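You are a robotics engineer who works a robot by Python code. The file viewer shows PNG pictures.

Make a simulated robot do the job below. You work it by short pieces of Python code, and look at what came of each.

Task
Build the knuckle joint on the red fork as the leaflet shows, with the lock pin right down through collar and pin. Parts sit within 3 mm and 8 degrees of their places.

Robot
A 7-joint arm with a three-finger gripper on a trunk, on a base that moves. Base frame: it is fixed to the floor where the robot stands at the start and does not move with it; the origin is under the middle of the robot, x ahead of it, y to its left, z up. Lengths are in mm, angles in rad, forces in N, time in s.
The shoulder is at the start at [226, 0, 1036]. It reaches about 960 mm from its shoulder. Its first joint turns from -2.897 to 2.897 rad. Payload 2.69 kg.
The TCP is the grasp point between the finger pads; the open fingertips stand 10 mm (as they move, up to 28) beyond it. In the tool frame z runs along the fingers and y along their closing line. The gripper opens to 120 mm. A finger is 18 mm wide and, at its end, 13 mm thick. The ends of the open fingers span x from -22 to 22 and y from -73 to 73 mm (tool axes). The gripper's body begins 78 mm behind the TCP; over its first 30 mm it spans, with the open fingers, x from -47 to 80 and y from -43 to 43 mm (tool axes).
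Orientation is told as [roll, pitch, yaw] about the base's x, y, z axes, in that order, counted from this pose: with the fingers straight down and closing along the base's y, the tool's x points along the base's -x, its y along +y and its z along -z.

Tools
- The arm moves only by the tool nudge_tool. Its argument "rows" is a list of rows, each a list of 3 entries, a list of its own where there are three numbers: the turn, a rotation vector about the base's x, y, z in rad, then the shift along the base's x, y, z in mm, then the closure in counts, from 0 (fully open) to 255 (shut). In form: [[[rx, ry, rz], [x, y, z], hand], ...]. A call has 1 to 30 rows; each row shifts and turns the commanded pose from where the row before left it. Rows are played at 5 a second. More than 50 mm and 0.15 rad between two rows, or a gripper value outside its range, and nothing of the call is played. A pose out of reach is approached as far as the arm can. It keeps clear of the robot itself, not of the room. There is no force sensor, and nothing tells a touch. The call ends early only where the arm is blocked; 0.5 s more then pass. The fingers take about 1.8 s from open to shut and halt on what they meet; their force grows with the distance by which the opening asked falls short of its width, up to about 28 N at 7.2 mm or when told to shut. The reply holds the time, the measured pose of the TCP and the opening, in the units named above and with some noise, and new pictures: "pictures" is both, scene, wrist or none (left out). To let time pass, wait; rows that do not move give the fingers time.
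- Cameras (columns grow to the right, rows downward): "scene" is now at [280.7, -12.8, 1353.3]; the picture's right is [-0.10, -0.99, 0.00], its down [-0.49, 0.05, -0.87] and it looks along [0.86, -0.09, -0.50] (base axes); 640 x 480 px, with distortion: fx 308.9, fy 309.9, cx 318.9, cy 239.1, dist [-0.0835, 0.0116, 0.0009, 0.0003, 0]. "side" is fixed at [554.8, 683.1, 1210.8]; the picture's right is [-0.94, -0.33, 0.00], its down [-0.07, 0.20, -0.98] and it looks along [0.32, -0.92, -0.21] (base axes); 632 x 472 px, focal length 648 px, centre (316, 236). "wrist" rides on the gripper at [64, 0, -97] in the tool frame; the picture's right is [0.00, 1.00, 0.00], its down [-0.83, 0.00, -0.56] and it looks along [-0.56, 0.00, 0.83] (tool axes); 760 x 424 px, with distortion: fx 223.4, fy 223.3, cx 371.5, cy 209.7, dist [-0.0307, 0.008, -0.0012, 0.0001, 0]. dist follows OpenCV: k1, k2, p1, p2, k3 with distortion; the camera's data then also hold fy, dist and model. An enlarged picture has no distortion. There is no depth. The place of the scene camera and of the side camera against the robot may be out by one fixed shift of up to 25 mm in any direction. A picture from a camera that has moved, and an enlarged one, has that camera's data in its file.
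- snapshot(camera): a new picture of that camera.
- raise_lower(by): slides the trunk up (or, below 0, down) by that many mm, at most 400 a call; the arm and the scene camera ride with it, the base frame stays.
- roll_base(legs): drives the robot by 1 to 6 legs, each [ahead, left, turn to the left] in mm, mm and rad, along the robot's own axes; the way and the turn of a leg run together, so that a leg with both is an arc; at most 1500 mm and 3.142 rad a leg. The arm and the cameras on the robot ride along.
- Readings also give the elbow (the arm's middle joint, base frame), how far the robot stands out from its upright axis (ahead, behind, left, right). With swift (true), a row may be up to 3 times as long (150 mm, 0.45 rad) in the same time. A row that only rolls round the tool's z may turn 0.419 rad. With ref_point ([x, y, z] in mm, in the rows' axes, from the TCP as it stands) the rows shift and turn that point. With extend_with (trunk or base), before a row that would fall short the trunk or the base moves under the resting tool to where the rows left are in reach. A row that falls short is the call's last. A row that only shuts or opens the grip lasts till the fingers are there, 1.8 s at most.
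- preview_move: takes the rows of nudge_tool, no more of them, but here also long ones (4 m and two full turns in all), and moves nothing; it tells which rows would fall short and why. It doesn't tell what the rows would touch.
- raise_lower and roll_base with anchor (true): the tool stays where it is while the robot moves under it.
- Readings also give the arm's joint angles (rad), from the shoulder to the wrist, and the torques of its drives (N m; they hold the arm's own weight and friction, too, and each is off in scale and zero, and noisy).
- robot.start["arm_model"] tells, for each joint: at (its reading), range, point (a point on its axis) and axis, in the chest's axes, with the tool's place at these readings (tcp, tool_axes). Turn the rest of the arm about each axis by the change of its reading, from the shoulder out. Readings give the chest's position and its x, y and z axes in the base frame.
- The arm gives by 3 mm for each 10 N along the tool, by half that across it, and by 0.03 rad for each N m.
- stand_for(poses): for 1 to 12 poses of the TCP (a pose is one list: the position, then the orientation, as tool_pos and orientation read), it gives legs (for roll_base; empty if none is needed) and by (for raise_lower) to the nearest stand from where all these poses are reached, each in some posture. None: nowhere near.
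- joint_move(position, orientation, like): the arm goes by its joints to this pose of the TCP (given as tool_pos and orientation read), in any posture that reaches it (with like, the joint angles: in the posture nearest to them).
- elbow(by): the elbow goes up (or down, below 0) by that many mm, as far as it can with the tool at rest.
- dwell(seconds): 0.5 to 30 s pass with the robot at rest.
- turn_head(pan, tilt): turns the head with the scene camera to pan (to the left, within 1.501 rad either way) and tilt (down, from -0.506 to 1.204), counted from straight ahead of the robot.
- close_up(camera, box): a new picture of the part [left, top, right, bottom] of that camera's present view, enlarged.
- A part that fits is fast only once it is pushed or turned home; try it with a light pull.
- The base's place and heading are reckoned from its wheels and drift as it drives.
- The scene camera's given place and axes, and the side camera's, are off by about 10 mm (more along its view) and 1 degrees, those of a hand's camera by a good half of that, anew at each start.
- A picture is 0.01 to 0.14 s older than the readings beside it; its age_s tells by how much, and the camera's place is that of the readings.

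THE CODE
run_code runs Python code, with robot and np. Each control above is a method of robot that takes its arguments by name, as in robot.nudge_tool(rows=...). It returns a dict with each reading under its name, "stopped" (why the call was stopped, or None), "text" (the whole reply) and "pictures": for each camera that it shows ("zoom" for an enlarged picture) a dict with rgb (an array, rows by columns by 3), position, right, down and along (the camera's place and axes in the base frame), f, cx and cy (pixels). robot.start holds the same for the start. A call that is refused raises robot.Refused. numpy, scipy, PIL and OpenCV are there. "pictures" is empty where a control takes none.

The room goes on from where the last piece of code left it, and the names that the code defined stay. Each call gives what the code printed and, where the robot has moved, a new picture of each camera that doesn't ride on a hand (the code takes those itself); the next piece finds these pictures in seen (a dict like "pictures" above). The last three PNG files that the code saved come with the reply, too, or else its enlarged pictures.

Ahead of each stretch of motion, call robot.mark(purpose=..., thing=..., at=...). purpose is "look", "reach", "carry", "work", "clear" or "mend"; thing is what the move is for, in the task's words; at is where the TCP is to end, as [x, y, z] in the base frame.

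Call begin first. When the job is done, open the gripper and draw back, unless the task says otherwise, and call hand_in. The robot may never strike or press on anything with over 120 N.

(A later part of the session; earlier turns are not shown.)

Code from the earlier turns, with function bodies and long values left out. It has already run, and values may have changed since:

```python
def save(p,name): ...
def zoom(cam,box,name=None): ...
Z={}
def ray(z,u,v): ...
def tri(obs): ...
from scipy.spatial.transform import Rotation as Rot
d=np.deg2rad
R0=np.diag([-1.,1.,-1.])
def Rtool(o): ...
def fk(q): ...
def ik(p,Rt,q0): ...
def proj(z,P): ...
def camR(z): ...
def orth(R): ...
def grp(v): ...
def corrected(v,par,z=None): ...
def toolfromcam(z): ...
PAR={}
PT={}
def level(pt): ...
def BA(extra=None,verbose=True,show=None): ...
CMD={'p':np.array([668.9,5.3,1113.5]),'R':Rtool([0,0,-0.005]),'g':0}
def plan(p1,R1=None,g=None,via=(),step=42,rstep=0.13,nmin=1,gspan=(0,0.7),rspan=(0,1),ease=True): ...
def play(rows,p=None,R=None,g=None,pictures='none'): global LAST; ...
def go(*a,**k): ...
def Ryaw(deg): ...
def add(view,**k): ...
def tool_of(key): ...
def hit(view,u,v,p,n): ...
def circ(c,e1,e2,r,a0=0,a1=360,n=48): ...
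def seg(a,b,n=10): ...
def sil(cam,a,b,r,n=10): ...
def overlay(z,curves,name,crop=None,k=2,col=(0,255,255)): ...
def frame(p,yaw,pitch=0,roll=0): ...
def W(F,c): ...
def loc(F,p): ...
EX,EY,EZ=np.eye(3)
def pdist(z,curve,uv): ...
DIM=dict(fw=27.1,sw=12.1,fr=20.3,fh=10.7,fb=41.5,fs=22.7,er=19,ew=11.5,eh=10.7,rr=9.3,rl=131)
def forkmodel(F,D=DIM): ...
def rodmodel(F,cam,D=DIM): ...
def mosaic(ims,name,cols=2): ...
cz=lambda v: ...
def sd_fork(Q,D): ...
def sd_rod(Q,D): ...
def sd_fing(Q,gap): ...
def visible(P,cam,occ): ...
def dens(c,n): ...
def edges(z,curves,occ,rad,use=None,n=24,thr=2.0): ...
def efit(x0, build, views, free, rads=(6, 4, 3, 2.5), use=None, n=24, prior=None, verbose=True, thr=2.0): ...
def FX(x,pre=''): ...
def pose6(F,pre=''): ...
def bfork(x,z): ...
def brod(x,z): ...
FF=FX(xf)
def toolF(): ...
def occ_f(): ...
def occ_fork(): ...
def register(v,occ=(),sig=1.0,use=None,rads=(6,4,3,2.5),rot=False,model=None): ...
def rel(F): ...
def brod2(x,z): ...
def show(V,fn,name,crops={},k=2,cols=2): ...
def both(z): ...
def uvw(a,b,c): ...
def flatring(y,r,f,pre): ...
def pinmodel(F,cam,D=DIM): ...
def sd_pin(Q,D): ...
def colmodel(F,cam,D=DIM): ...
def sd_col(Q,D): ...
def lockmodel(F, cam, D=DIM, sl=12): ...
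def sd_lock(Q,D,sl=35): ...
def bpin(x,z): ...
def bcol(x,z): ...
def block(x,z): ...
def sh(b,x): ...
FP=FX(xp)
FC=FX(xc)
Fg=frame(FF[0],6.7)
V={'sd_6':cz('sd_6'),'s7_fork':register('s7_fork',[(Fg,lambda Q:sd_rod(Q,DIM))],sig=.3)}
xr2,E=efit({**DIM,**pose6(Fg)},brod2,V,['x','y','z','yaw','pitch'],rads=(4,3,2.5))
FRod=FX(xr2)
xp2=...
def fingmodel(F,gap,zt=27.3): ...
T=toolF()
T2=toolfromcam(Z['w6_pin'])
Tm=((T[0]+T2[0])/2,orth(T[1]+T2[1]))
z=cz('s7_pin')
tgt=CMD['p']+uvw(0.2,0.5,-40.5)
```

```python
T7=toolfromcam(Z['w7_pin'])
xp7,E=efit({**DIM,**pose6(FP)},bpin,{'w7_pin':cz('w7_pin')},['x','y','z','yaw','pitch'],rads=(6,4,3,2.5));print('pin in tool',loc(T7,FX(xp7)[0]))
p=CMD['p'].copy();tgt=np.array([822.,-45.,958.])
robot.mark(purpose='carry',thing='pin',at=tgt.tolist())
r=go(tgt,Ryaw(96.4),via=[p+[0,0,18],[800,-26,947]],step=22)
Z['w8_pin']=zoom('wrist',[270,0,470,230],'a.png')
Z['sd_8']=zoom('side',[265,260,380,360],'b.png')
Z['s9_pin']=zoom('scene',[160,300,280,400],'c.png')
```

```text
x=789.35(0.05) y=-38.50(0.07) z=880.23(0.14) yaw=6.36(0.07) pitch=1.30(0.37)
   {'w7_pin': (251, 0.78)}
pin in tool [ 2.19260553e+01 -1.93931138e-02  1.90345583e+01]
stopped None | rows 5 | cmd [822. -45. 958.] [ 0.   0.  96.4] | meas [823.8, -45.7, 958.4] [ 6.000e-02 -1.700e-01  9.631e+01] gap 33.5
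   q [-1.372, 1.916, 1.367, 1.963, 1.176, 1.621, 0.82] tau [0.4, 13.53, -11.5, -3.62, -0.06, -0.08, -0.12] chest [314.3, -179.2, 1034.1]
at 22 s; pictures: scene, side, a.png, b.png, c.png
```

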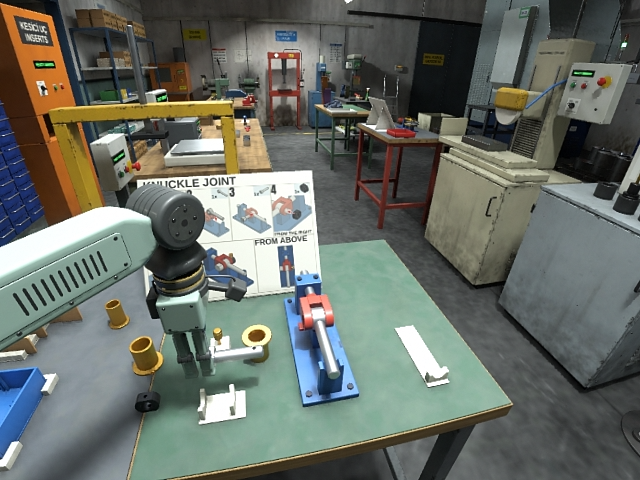

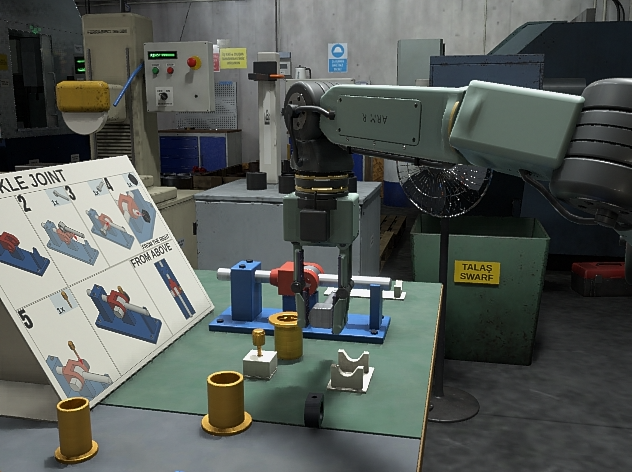

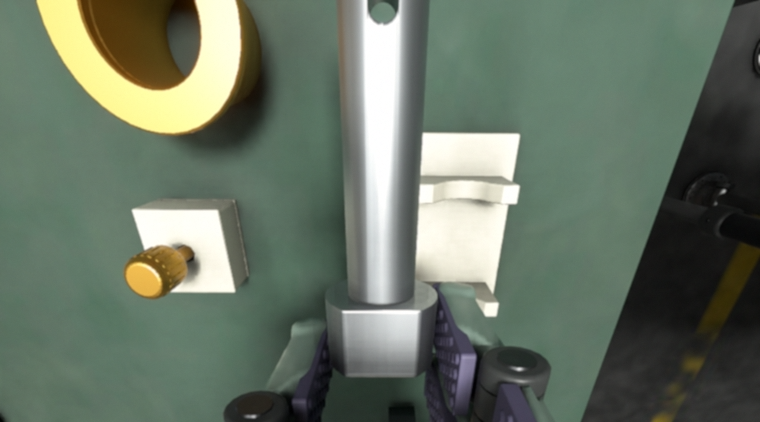

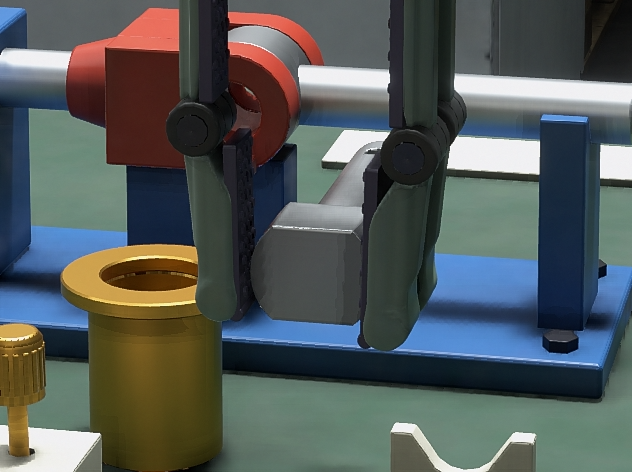

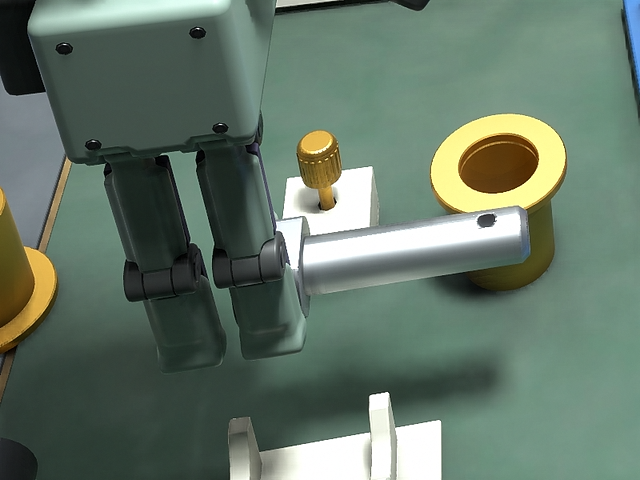

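```python
tgt=np.array([897.2,-111.,950.1])
robot.mark(purpose='carry',thing='pin',at=tgt.tolist())
r=go(tgt,Ryaw(96.9),via=[[872,-82,956]],step=28)
Z['w9_pin']=zoom('wrist',[270,0,470,230],'a.png')
Z['sd_9']=zoom('side',[235,240,340,319],'b.png')
Z['s10_pin']=zoom('scene',[235,275,345,360],'c.png')
Z['w9_all']=zoom('wrist',[120,0,640,300])
```

```text
stopped None | rows 5 | cmd [ 897.2 -111.   950.1] [ 0.   0.  96.9] | meas [898.2, -110.1, 949.7] [-6.000e-02  1.100e-01  9.683e+01] gap 33.5
   q [-1.082, 1.923, 1.464, 1.766, 1.204, 1.599, 0.738] tau [-0.65, 15.73, -12.69, -3.26, -0.07, -0.16, -0.08] chest [314.4, -179.3, 1034.1]
at 23 s; pictures: scene, side, a.png, b.png, c.png
```

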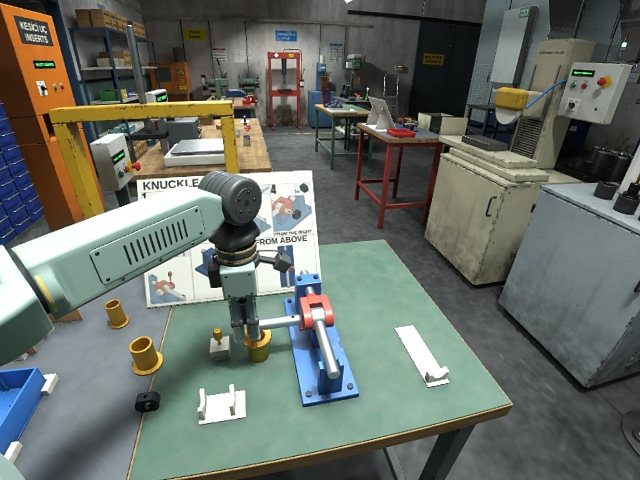

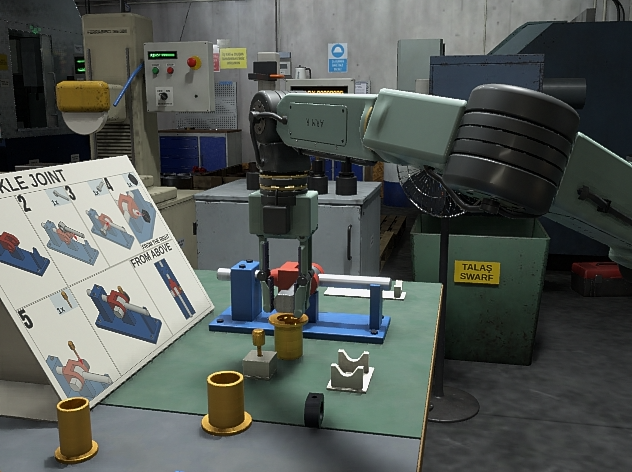

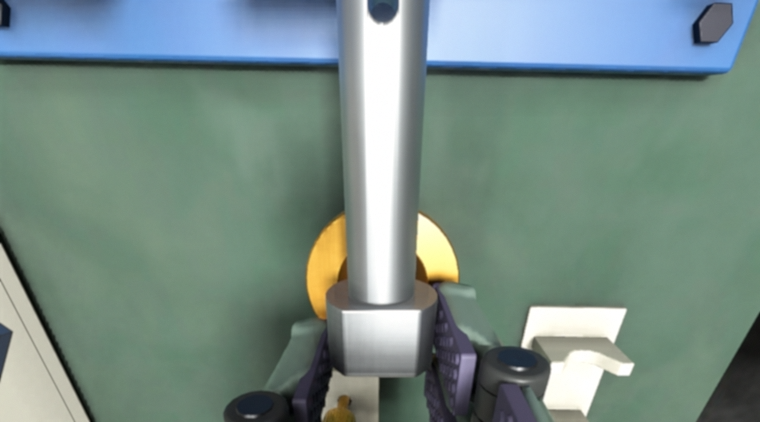

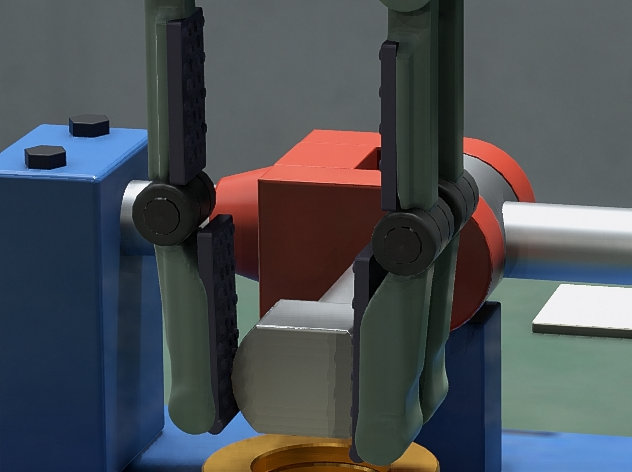

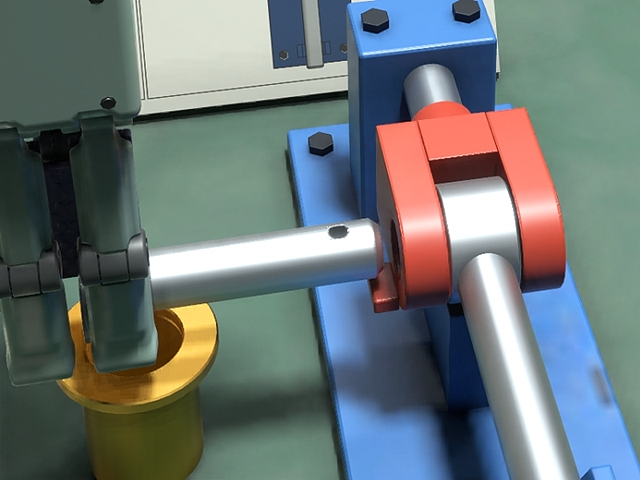

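```python
occ_rod=lambda:(FRod,lambda Q:sd_rod(Q,DIM))
Fg=frame(FF[0]+uvw(0,111,0),6.7)
oc=[occ_f(),occ_rod(),(Fg,lambda Q:sd_pin(Q,DIM)-1)]
V={'sd_9':cz('sd_9'),'s10_pin':register('s10_pin',oc,sig=.3)}
def bpin2(x,z): F=FX(x);return pinmodel(F,z['position'],x),[(F,lambda Q:sd_pin(Q,x)),occ_f(),occ_fork()]
def pinrep(x):
    F=FX(x);print(rel(F),'tip',loc(FF,W(F,[0,-DIM['pl'],0])).round(2))
xq,E=efit({**DIM,**pose6(Fg)},bpin2,V,['x','y','z','yaw','pitch','roll'],rads=(7,5,3,2.5));pinrep(xq)
xw,E=efit(xq,bpin2,{'w9_pin':cz('w9_pin')},['x','y','z','yaw','pitch','roll'],rads=(7,5,3,2.5));pinrep(xw)
T9=toolfromcam(Z['w9_pin']);print(rel(T9),np.rad2deg(Rot.from_matrix(T9[1]@R0.T).as_euler('xyz')))
# the plate's edge as a yaw reference for the hand camera
z=cz('w9_pin');G=np.asarray(z['rgb']).astype(float);pts=[]
for u in list(range(20,320,30))+list(range(450,700,30)):
    col=G[40:90,u-2:u+3,2].mean(1);g=-np.diff(col);j=np.argmax(g);c=(g[j-2:j+3]*np.arange(j-2,j+3)).sum()/g[j-2:j+3].sum()
    pts.append(loc(FF,hit('w9_pin',u,40.5+c,[0,0,862.5],EZ)))
pts=np.array(pts);k=np.polyfit(pts[:,0],pts[:,1],1);print('plate edge yaw',np.rad2deg(k[0]),k[1])
print('bolt',loc(FF,hit('w9_pin',714,22,[0,0,866.3],EZ)),loc(FF,PT['pbFL']),loc(FF,PT['pbFR']),loc(FF,PT['pbBL']))
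V['w9_pin']=z
def fn(z):
    c,o=bpin2(xq,z);return list(c.values())+list(forkmodel(FF).values()),o+[occ_rod()]
show(V,fn,'a.png',{'sd_9':(210,110,550,460),'s10_pin':(130,100,580,330),'w9_pin':(290,0,480,400)},k=2)
```

```text
x=913.87(0.22) y=-242.55(0.03) z=931.04(0.19)
   {'s10_pin': (289, 0.25)}
   shift [-0.06 -0.16  0.04]
x=903.26(0.08) y=-133.53(0.05) z=930.57(0.06) yaw=7.43(0.18) pitch=-0.31(0.34) roll=0.18(0.17)
   {'sd_9': (139, 0.52), 's10_pin': (176, 0.48)}
('uvw', array([  2.21, 109.66,  -0.51]), 'roll,pitch,yaw', array([ 0.18, -0.31,  0.76])) tip [ 3.24 32.01 -0.75]
x=903.07(0.04) y=-133.15(0.07) z=931.60(0.13) yaw=7.04(0.06) pitch=-0.23(0.28) roll=0.96(0.30)
   {'w9_pin': (251, 0.27)}
('uvw', array([  2.06, 110.06,   0.52]), 'roll,pitch,yaw', array([ 0.96, -0.23,  0.37])) tip [ 2.56 32.41 -0.78]
('uvw', array([  1.78, 132.17,  19.42]), 'roll,pitch,yaw', array([-179.87,   -0.27,  -89.53])) [-0.13279994  0.26775885 97.13855   ]
plate edge yaw -0.22604525082438454 50.155554743603446
bolt [-109.55712062   37.83611968  -64.78478131] [-110.12810121   37.39310817  -64.7525029 ] [-110.43313489  -37.00207231  -64.89890759] [135.49270485  36.79097053 -64.7029567 ]
at 23 s; pictures: a.png
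```

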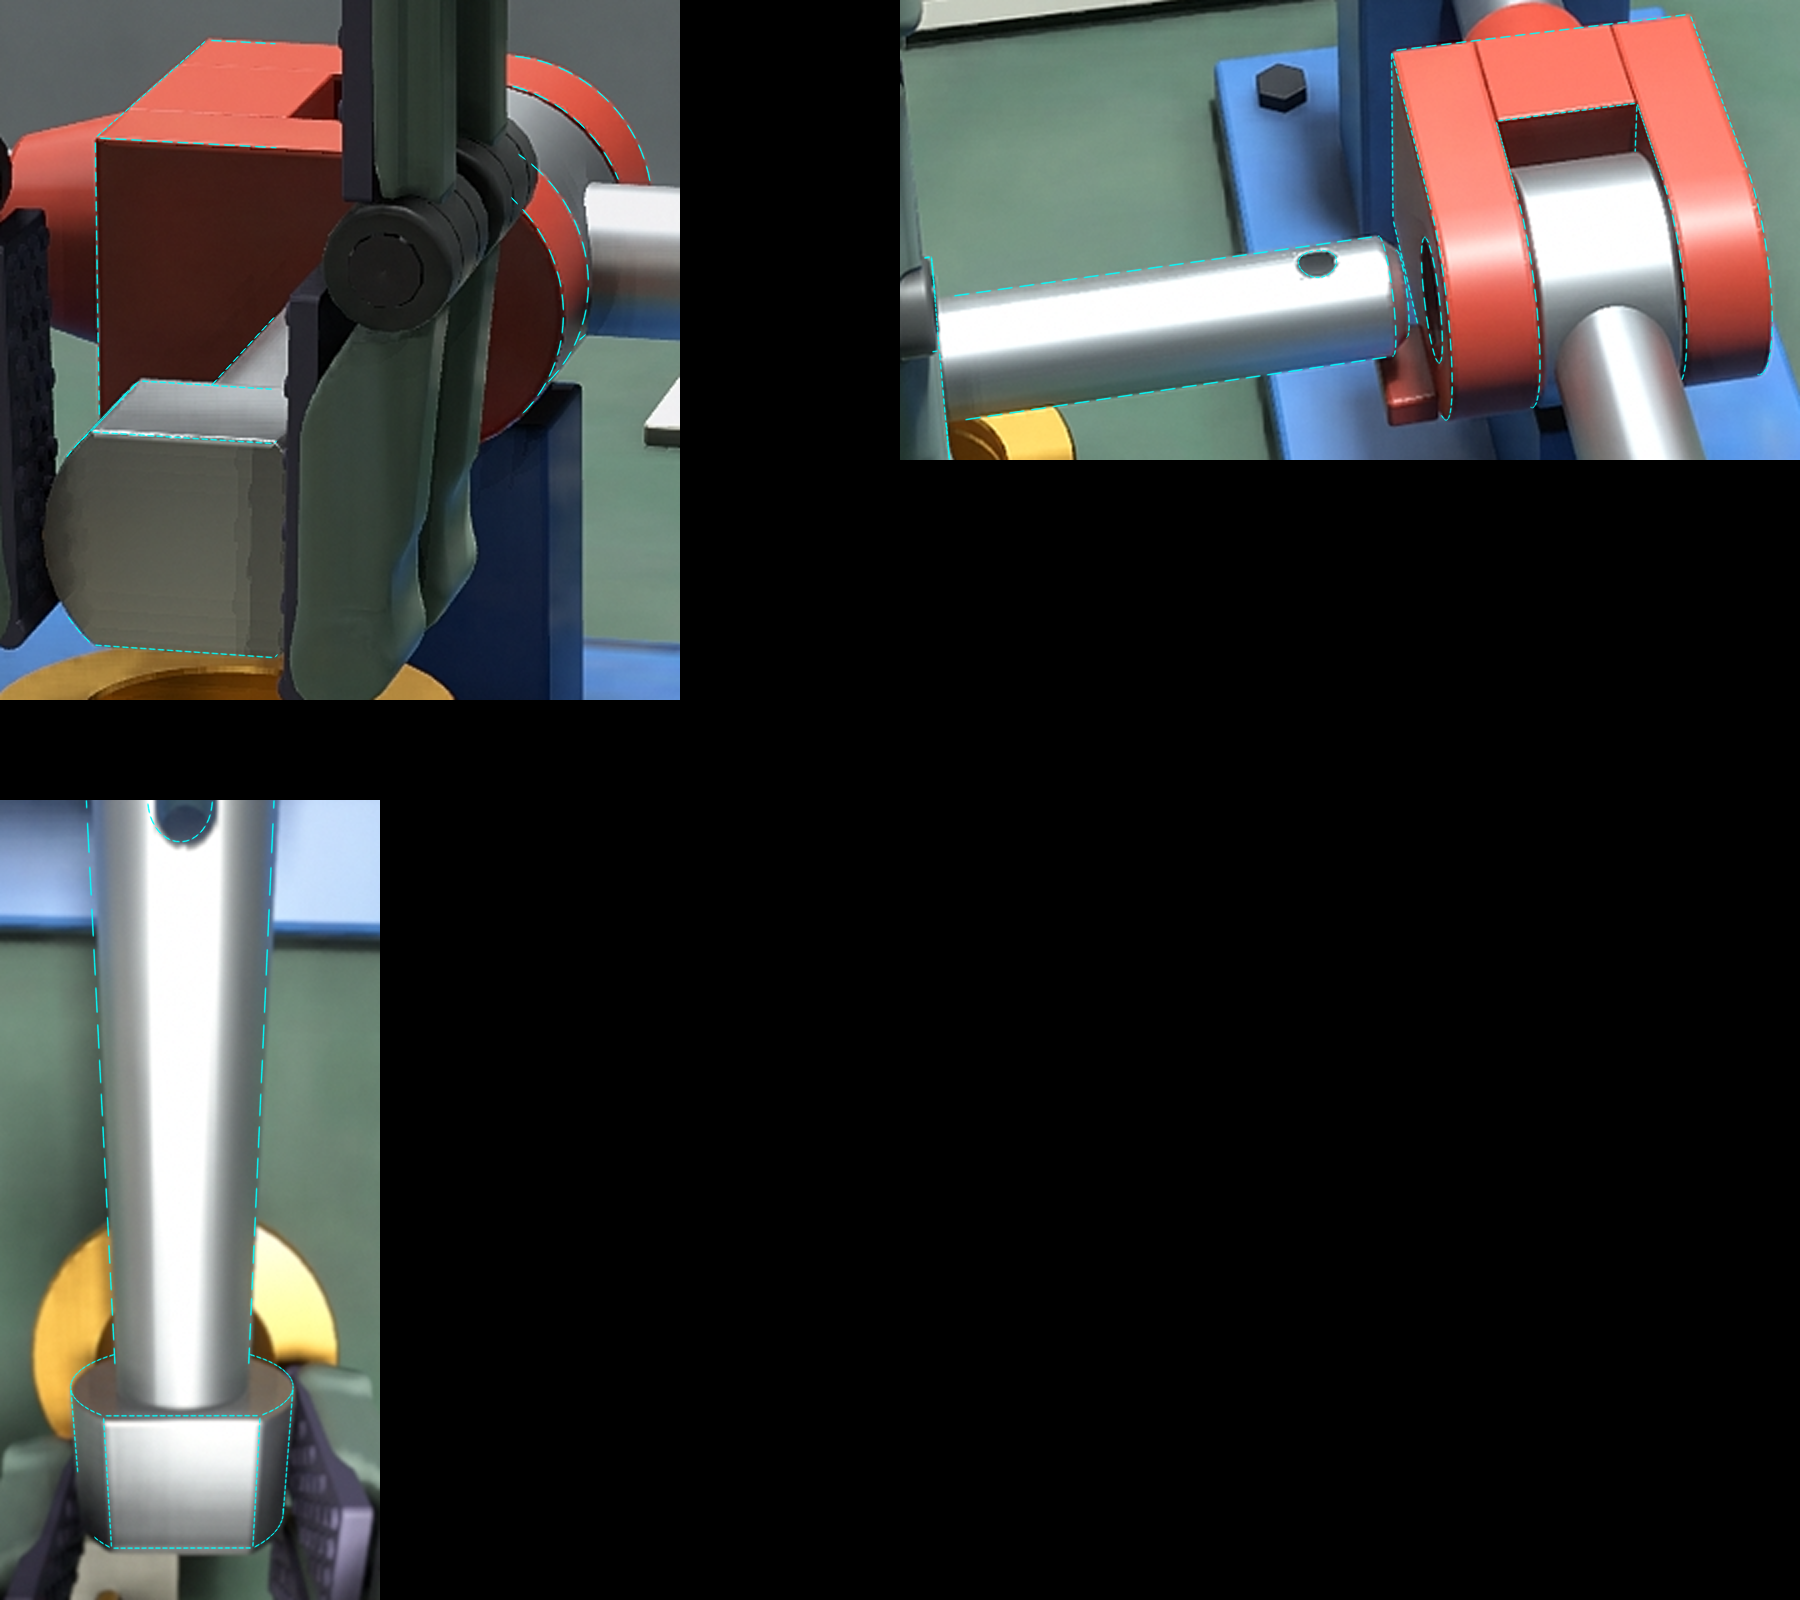

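```python
p=CMD['p'].copy();tgt=p+uvw(-1.9,-14,0.6)
robot.mark(purpose='work',thing='pin',at=tgt.tolist())
rows=[[[0,0,d(-0.55)],uvw(-1.9,-2,0.6).tolist(),255]]+[[[0,0,0],uvw(0,-4,0).tolist(),255]]*3
r=play(rows)
def pinlook(n,vh):
    global xq,V
    Z['w%d_pin'%n]=zoom('wrist',[270,0,470,230],'b.png')
    Z['sd_%d'%n]=zoom('side',[240,240,345,319])
    Z['s%d_pin'%(n+1)]=zoom('scene',[245,275,355,360])
    Fg=frame(FF[0]+uvw(0,vh,0),6.7);oc=[occ_f(),occ_rod(),(Fg,lambda Q:sd_pin(Q,DIM)-1)]
    V={'sd_%d'%n:cz('sd_%d'%n),'s%d_pin'%(n+1):register('s%d_pin'%(n+1),oc,sig=.3)}
    xq,E=efit({**DIM,**pose6(Fg)},bpin2,V,['x','y','z','yaw','pitch','roll'],rads=(7,5,3,2.5),prior=dict(yaw=.5,roll=.5));pinrep(xq)
    xw,E=efit(xq,bpin2,{'w':cz('w%d_pin'%n)},['x','y','z','yaw','pitch','roll'],rads=(7,5,3,2.5));pinrep(xw)
    T=toolfromcam(Z['w%d_pin'%n]);print('tool',rel(T),'pin in tool',loc(T,FX(xw)[0]).round(2))
    show(V,fn,'a.png',k=1.5)
pinlook(10,96)
```

```text
stopped None | rows 4 | cmd [ 896.9 -125.1  950.7] [ 0.    0.   96.35] | meas [898.4, -126.0, 950.7] [-0.11  0.   96.43] gap 33.5
   q [-1.058, 1.929, 1.464, 1.775, 1.201, 1.597, 0.712] tau [-0.78, 15.67, -12.24, -4.03, -0.17, -0.1, -0.04] chest [314.3, -179.3, 1034.1]
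x=913.91(0.24) y=-242.51(0.04) z=930.95(0.21)
   {'s11_pin': (253, 0.25)}
   shift [-0.1  -0.2   0.14]
x=902.57(0.07) y=-147.98(0.07) z=931.34(0.06) yaw=5.72(0.22) pitch=-0.91(0.30) roll=-0.43(0.21)
   {'sd_10': (140, 0.49), 's11_pin': (122, 0.48)}
('uvw', array([-0.16, 95.39,  0.26]), 'roll,pitch,yaw', array([-0.43, -0.91, -0.95])) tip [-1.46 17.74  0.84]
x=901.63(0.04) y=-148.40(0.06) z=931.53(0.13) yaw=6.62(0.06) pitch=-0.04(0.30) roll=1.20(0.26)
   {'w': (228, 0.25)}
('uvw', array([-1.14, 95.09,  0.44]), 'roll,pitch,yaw', array([ 1.2 , -0.04, -0.05])) tip [-1.21 17.44 -1.18]
tool ('uvw', array([ -1.24, 117.08,  19.59]), 'roll,pitch,yaw', array([-1.7994e+02, -2.0000e-02, -9.0020e+01])) pin in tool [21.99 -0.08 19.15]
at 24 s; pictures: scene, side, b.png, a.png
```

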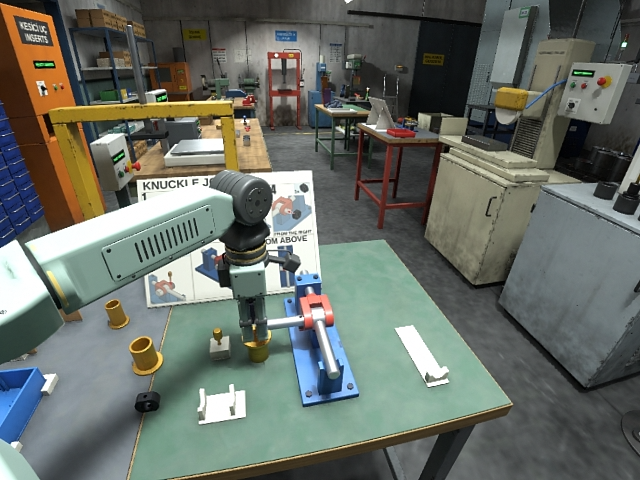

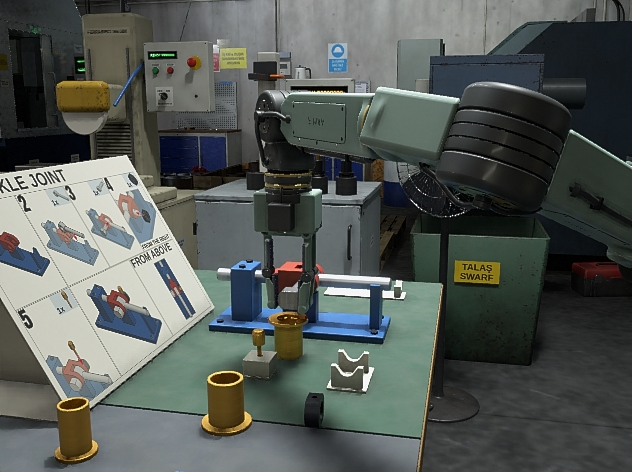

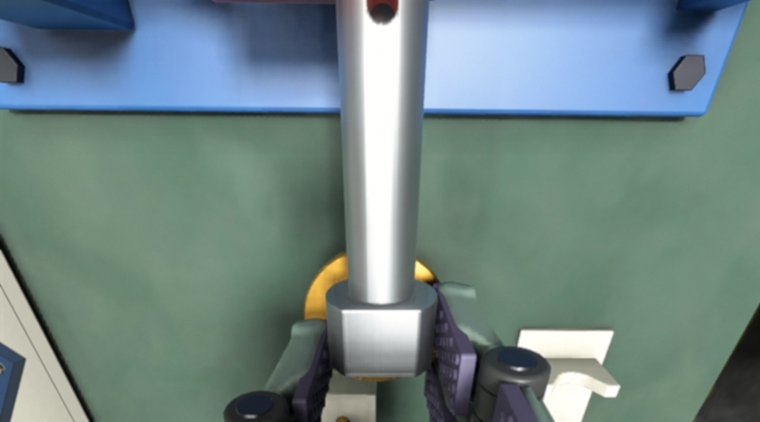

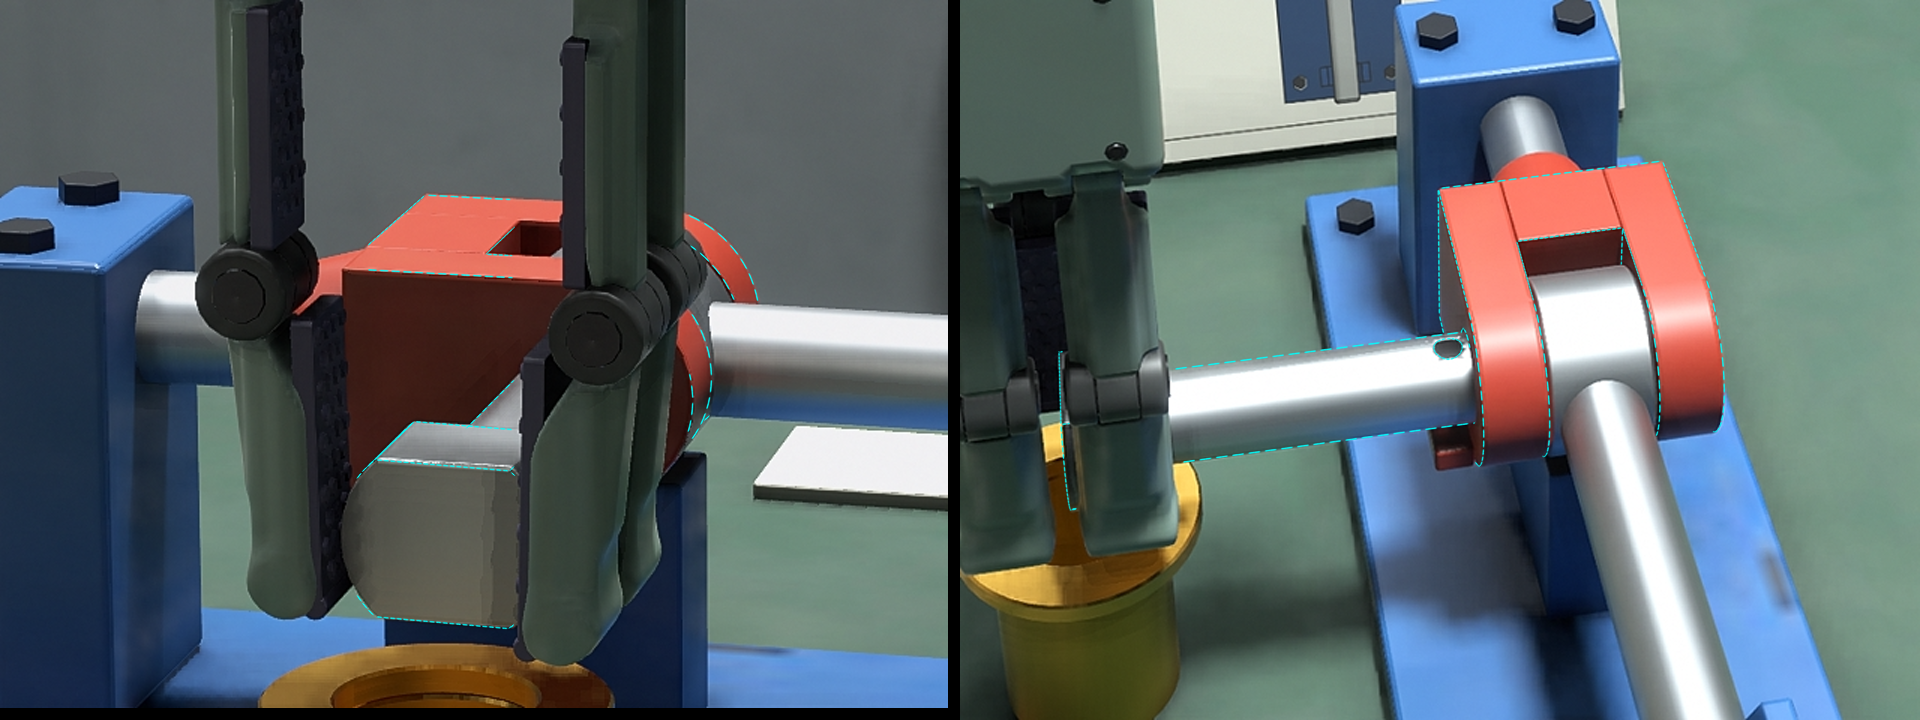

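```python
p=CMD['p'].copy();tgt=p+uvw(0.2,-56,-0.1)
robot.mark(purpose='work',thing='pin',at=tgt.tolist())
r=go(tgt,Ryaw(96.45),step=7)
pinlook(11,39.5)
print('lug',loc(FF,tri([(cz('sd_fork'),346,288),(cz('s2_fork'),177,339),(cz('sc_fork'),172,352)])[0]),loc(FF,tri([(cz('sd_fork'),412,292),(cz('s2_fork'),184,378),(cz('sc_fork'),193,386)])[0]))
```

```text
stopped None | rows 11 | cmd [ 903.6 -180.7  950.6] [ 0.    0.   96.45] | meas [905.6, -180.9, 951.2] [-1.100e-01 -6.000e-02  9.631e+01] gap 33.5
   q [-0.937, 1.943, 1.48, 1.761, 1.19, 1.583, 0.613] tau [0.32, 15.97, -12.1, -3.51, -0.04, -0.19, -0.1] chest [314.3, -179.2, 1034.1]
x=914.00(0.27) y=-242.44(0.04) z=930.98(0.23)
   {'s12_pin': (249, 0.25)}
   shift [-0.18 -0.27  0.11]
x=909.55(0.08) y=-203.03(0.06) z=931.48(0.07) yaw=6.24(0.18) pitch=-0.30(0.34) roll=-0.47(0.19)
   {'sd_11': (132, 0.43), 's12_pin': (129, 0.97)}
('uvw', array([ 0.38, 39.9 ,  0.4 ]), 'roll,pitch,yaw', array([-0.47, -0.3 , -0.43])) tip [ -0.21 -37.75   1.04]
x=909.19(0.04) y=-203.31(0.10) z=932.37(0.20) yaw=6.90(0.11) pitch=-0.17(0.32) roll=0.91(0.25)
   {'w': (218, 0.26)}
('uvw', array([-1.000e-02,  3.967e+01,  1.280e+00]), 'roll,pitch,yaw', array([ 0.91, -0.17,  0.23])) tip [  0.3  -37.98   0.06]
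tool ('uvw', array([-0.2 , 62.02, 19.79]), 'roll,pitch,yaw', array([-1.7982e+02, -3.0000e-02, -9.0120e+01])) pin in tool [22.35 -0.17 18.51]
lug [  8.3443747   36.03677572 -13.96571102] [ -8.96096089  36.66397402 -13.27296334]
at 27 s; pictures: scene, side, b.png, a.png
```

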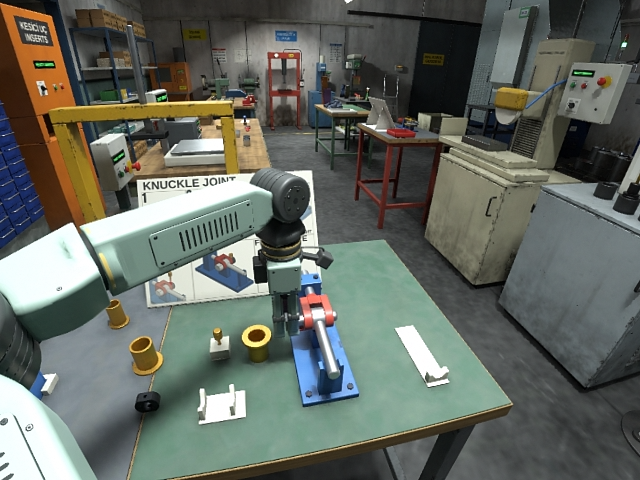

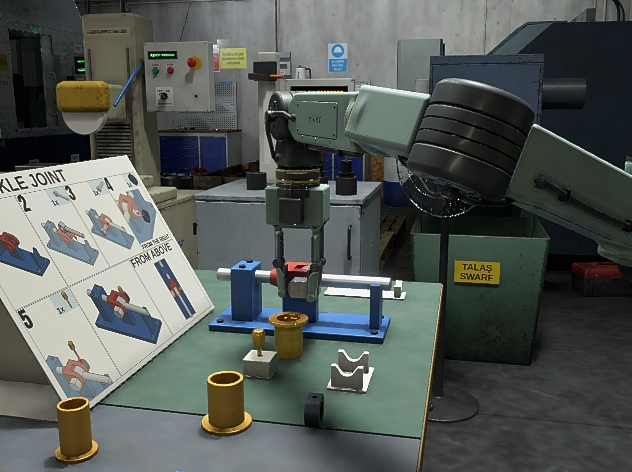

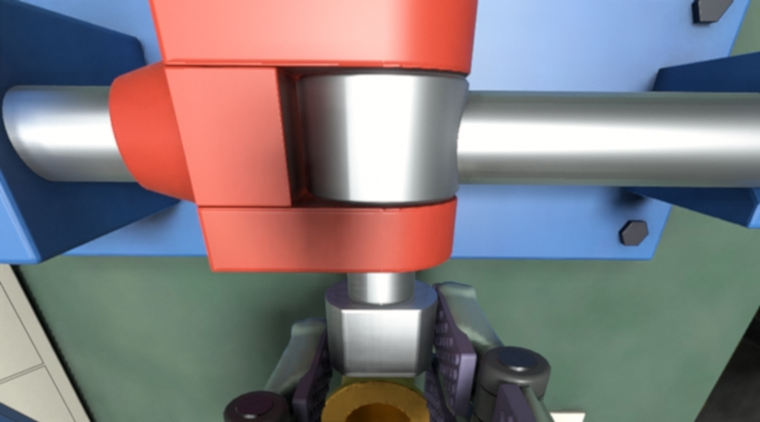

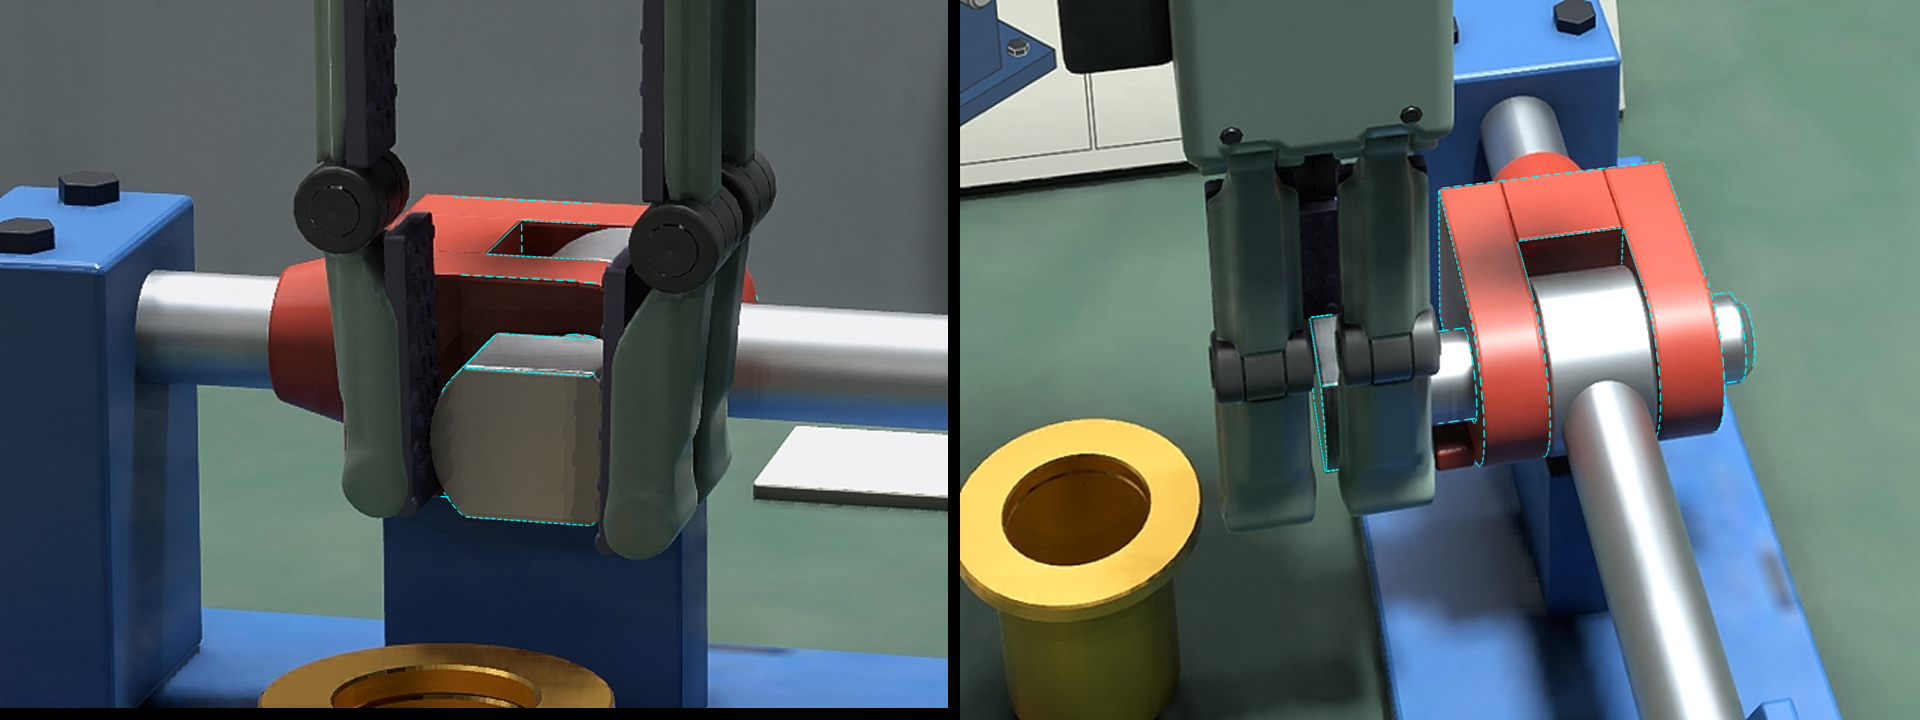

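```python
p=CMD['p'].copy();tgt=p+uvw(-0.25,-13.3,-0.2)
robot.mark(purpose='work',thing='pin',at=tgt.tolist())
r=go(tgt,step=4)
pinlook(12,27.4)
Z['s13_tip']=zoom('scene',[290,292,344,333],'c.png')
```

```text
stopped None | rows 5 | cmd [ 904.9 -194.   950.4] [ 0.    0.   96.45] | meas [906.4, -192.3, 950.1] [-1.100e-01 -6.000e-02  9.643e+01] gap 33.5
   q [-0.909, 1.946, 1.485, 1.758, 1.19, 1.581, 0.588] tau [2.49, 15.44, -13.03, -3.34, -0.58, -0.85, -0.19] chest [314.3, -179.1, 1034.1]
x=913.84(0.23) y=-242.18(0.05) z=931.13(0.20)
   {'s13_pin': (174, 0.26)}
   shift [-0.02 -0.52 -0.05]
x=911.01(0.08) y=-215.29(0.05) z=931.20(0.06) yaw=6.57(0.14) pitch=-1.34(0.34) roll=0.66(0.14)
   {'sd_12': (132, 0.51), 's13_pin': (143, 0.52)}
('uvw', array([ 0.4 , 27.55,  0.12]), 'roll,pitch,yaw', array([ 0.66, -1.34, -0.1 ])) tip [  0.28 -50.1   -0.78]
x=909.63(0.08) y=-214.61(0.07) z=930.38(0.13) yaw=6.62(0.08) pitch=-0.57(0.43) roll=1.56(0.96)
   {'w': (127, 0.44)}
('uvw', array([-0.89, 28.39, -0.7 ]), 'roll,pitch,yaw', array([ 1.56, -0.57, -0.05])) tip [ -0.94 -49.24  -2.82]
tool ('uvw', array([-1.16, 50.11, 18.79]), 'roll,pitch,yaw', array([-1.7979e+02,  7.0000e-02, -9.0020e+01])) pin in tool [21.74 -0.2  19.47]
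at 28 s; pictures: scene, side, b.png, a.png, c.png
```

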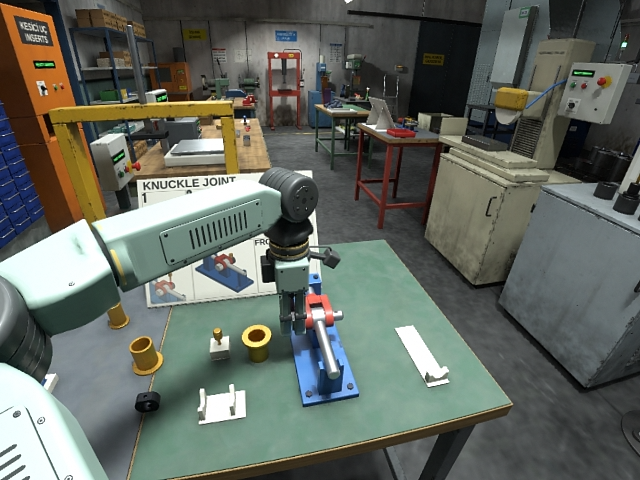

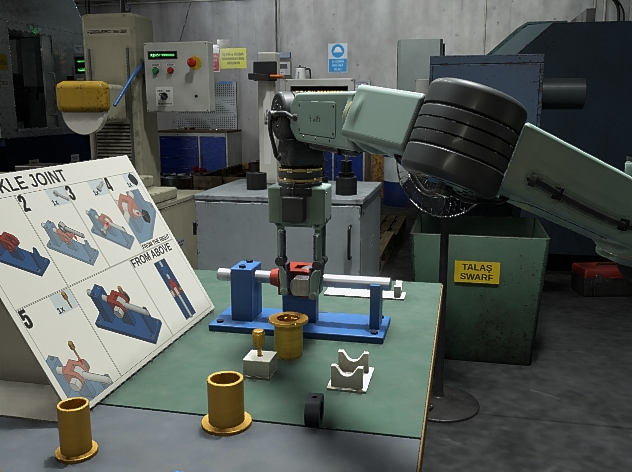

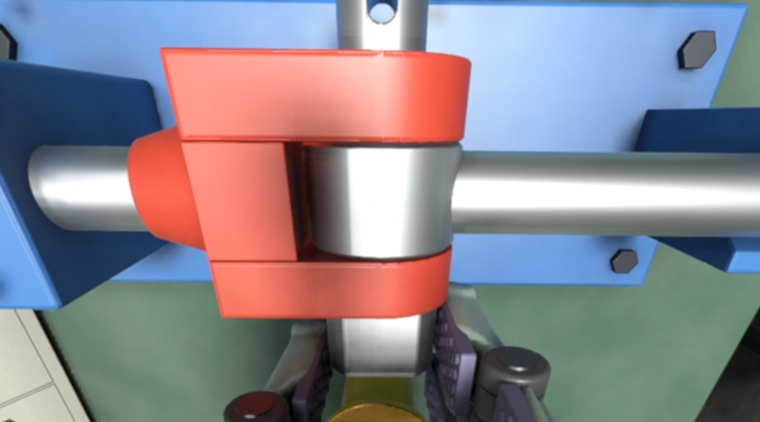

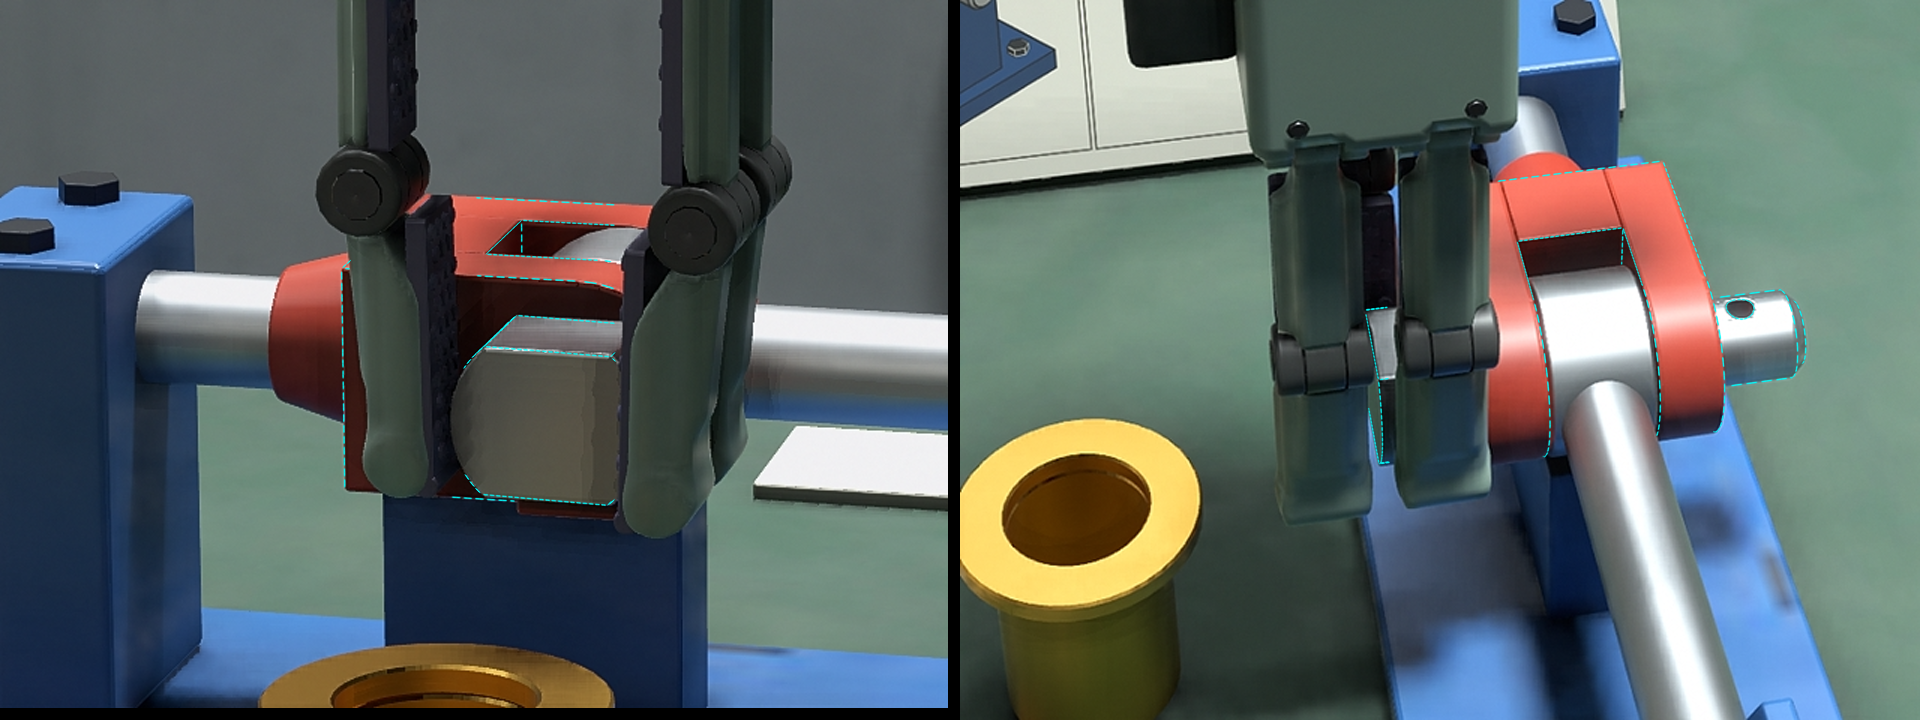

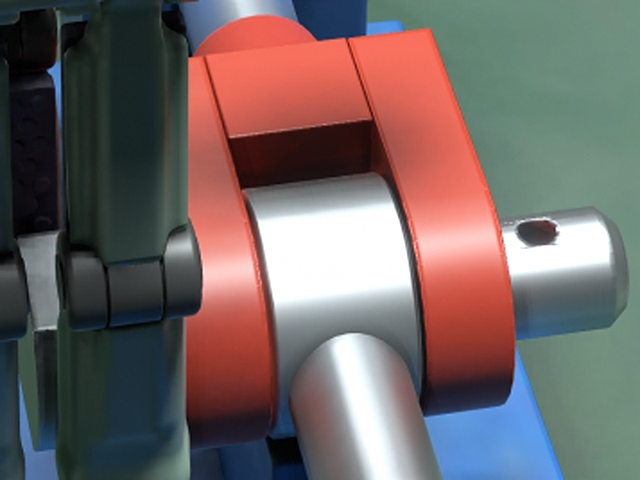

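```python
p=CMD['p'].copy()
robot.mark(purpose='clear',thing='pin',at=(p+uvw(0,3,8)).tolist())
play([[[0,0,0],[0,0,0],160]])
uc=np.array([np.cos(d(9.05)),np.sin(d(9.05)),0]);gp=FC[0]-14*uc
tgt=np.array([gp[0]-0.6,gp[1],922.])
rows=plan(tgt,Ryaw(9.05),g=135,via=[p+uvw(0,6,14),p+uvw(-6,30,40),[830,-40,985],[792,35,955]],rspan=(0.16,0.95),rstep=0.145,gspan=(0.2,0.7))[0]
print(robot.preview_move(rows=rows)['text'])
robot.mark(purpose='reach',thing='collar',at=tgt.tolist())
r=play(rows)
Z['w13_col']=zoom('wrist',[290,110,460,260],'a.png')
Z['sd_13']=zoom('side',[270,345,385,440],'b.png')
Z['s14_fork']=zoom('scene',[280,285,352,340],'c.png')
```

```text
stopped None | rows 1 | cmd [ 904.9 -194.   950.4] [ 0.    0.   96.45] | meas [906.7, -194.2, 951.7] [-0.17 -0.11 96.37] gap 44.9
   q [-0.906, 1.946, 1.485, 1.756, 1.189, 1.581, 0.586] tau [-0.29, 15.14, -10.98, -3.02, 0.0, -0.05, -0.08] chest [314.1, -179.3, 1034.2]
every row is in reach
stopped None | rows 17 | cmd [785.3  49.2 922. ] [0.   0.   9.05] | meas [787.5, 49.2, 922.2] [-0.17 -0.06  9.22] gap 56.6
   q [-1.567, 1.726, 1.34, 1.981, 1.333, 1.714, 2.527] tau [0.2, 14.54, -10.96, -2.0, -0.03, 0.0, -0.12] chest [314.1, -179.2, 1034.0]
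at 32 s; pictures: scene, side, a.png, b.png, c.png
```

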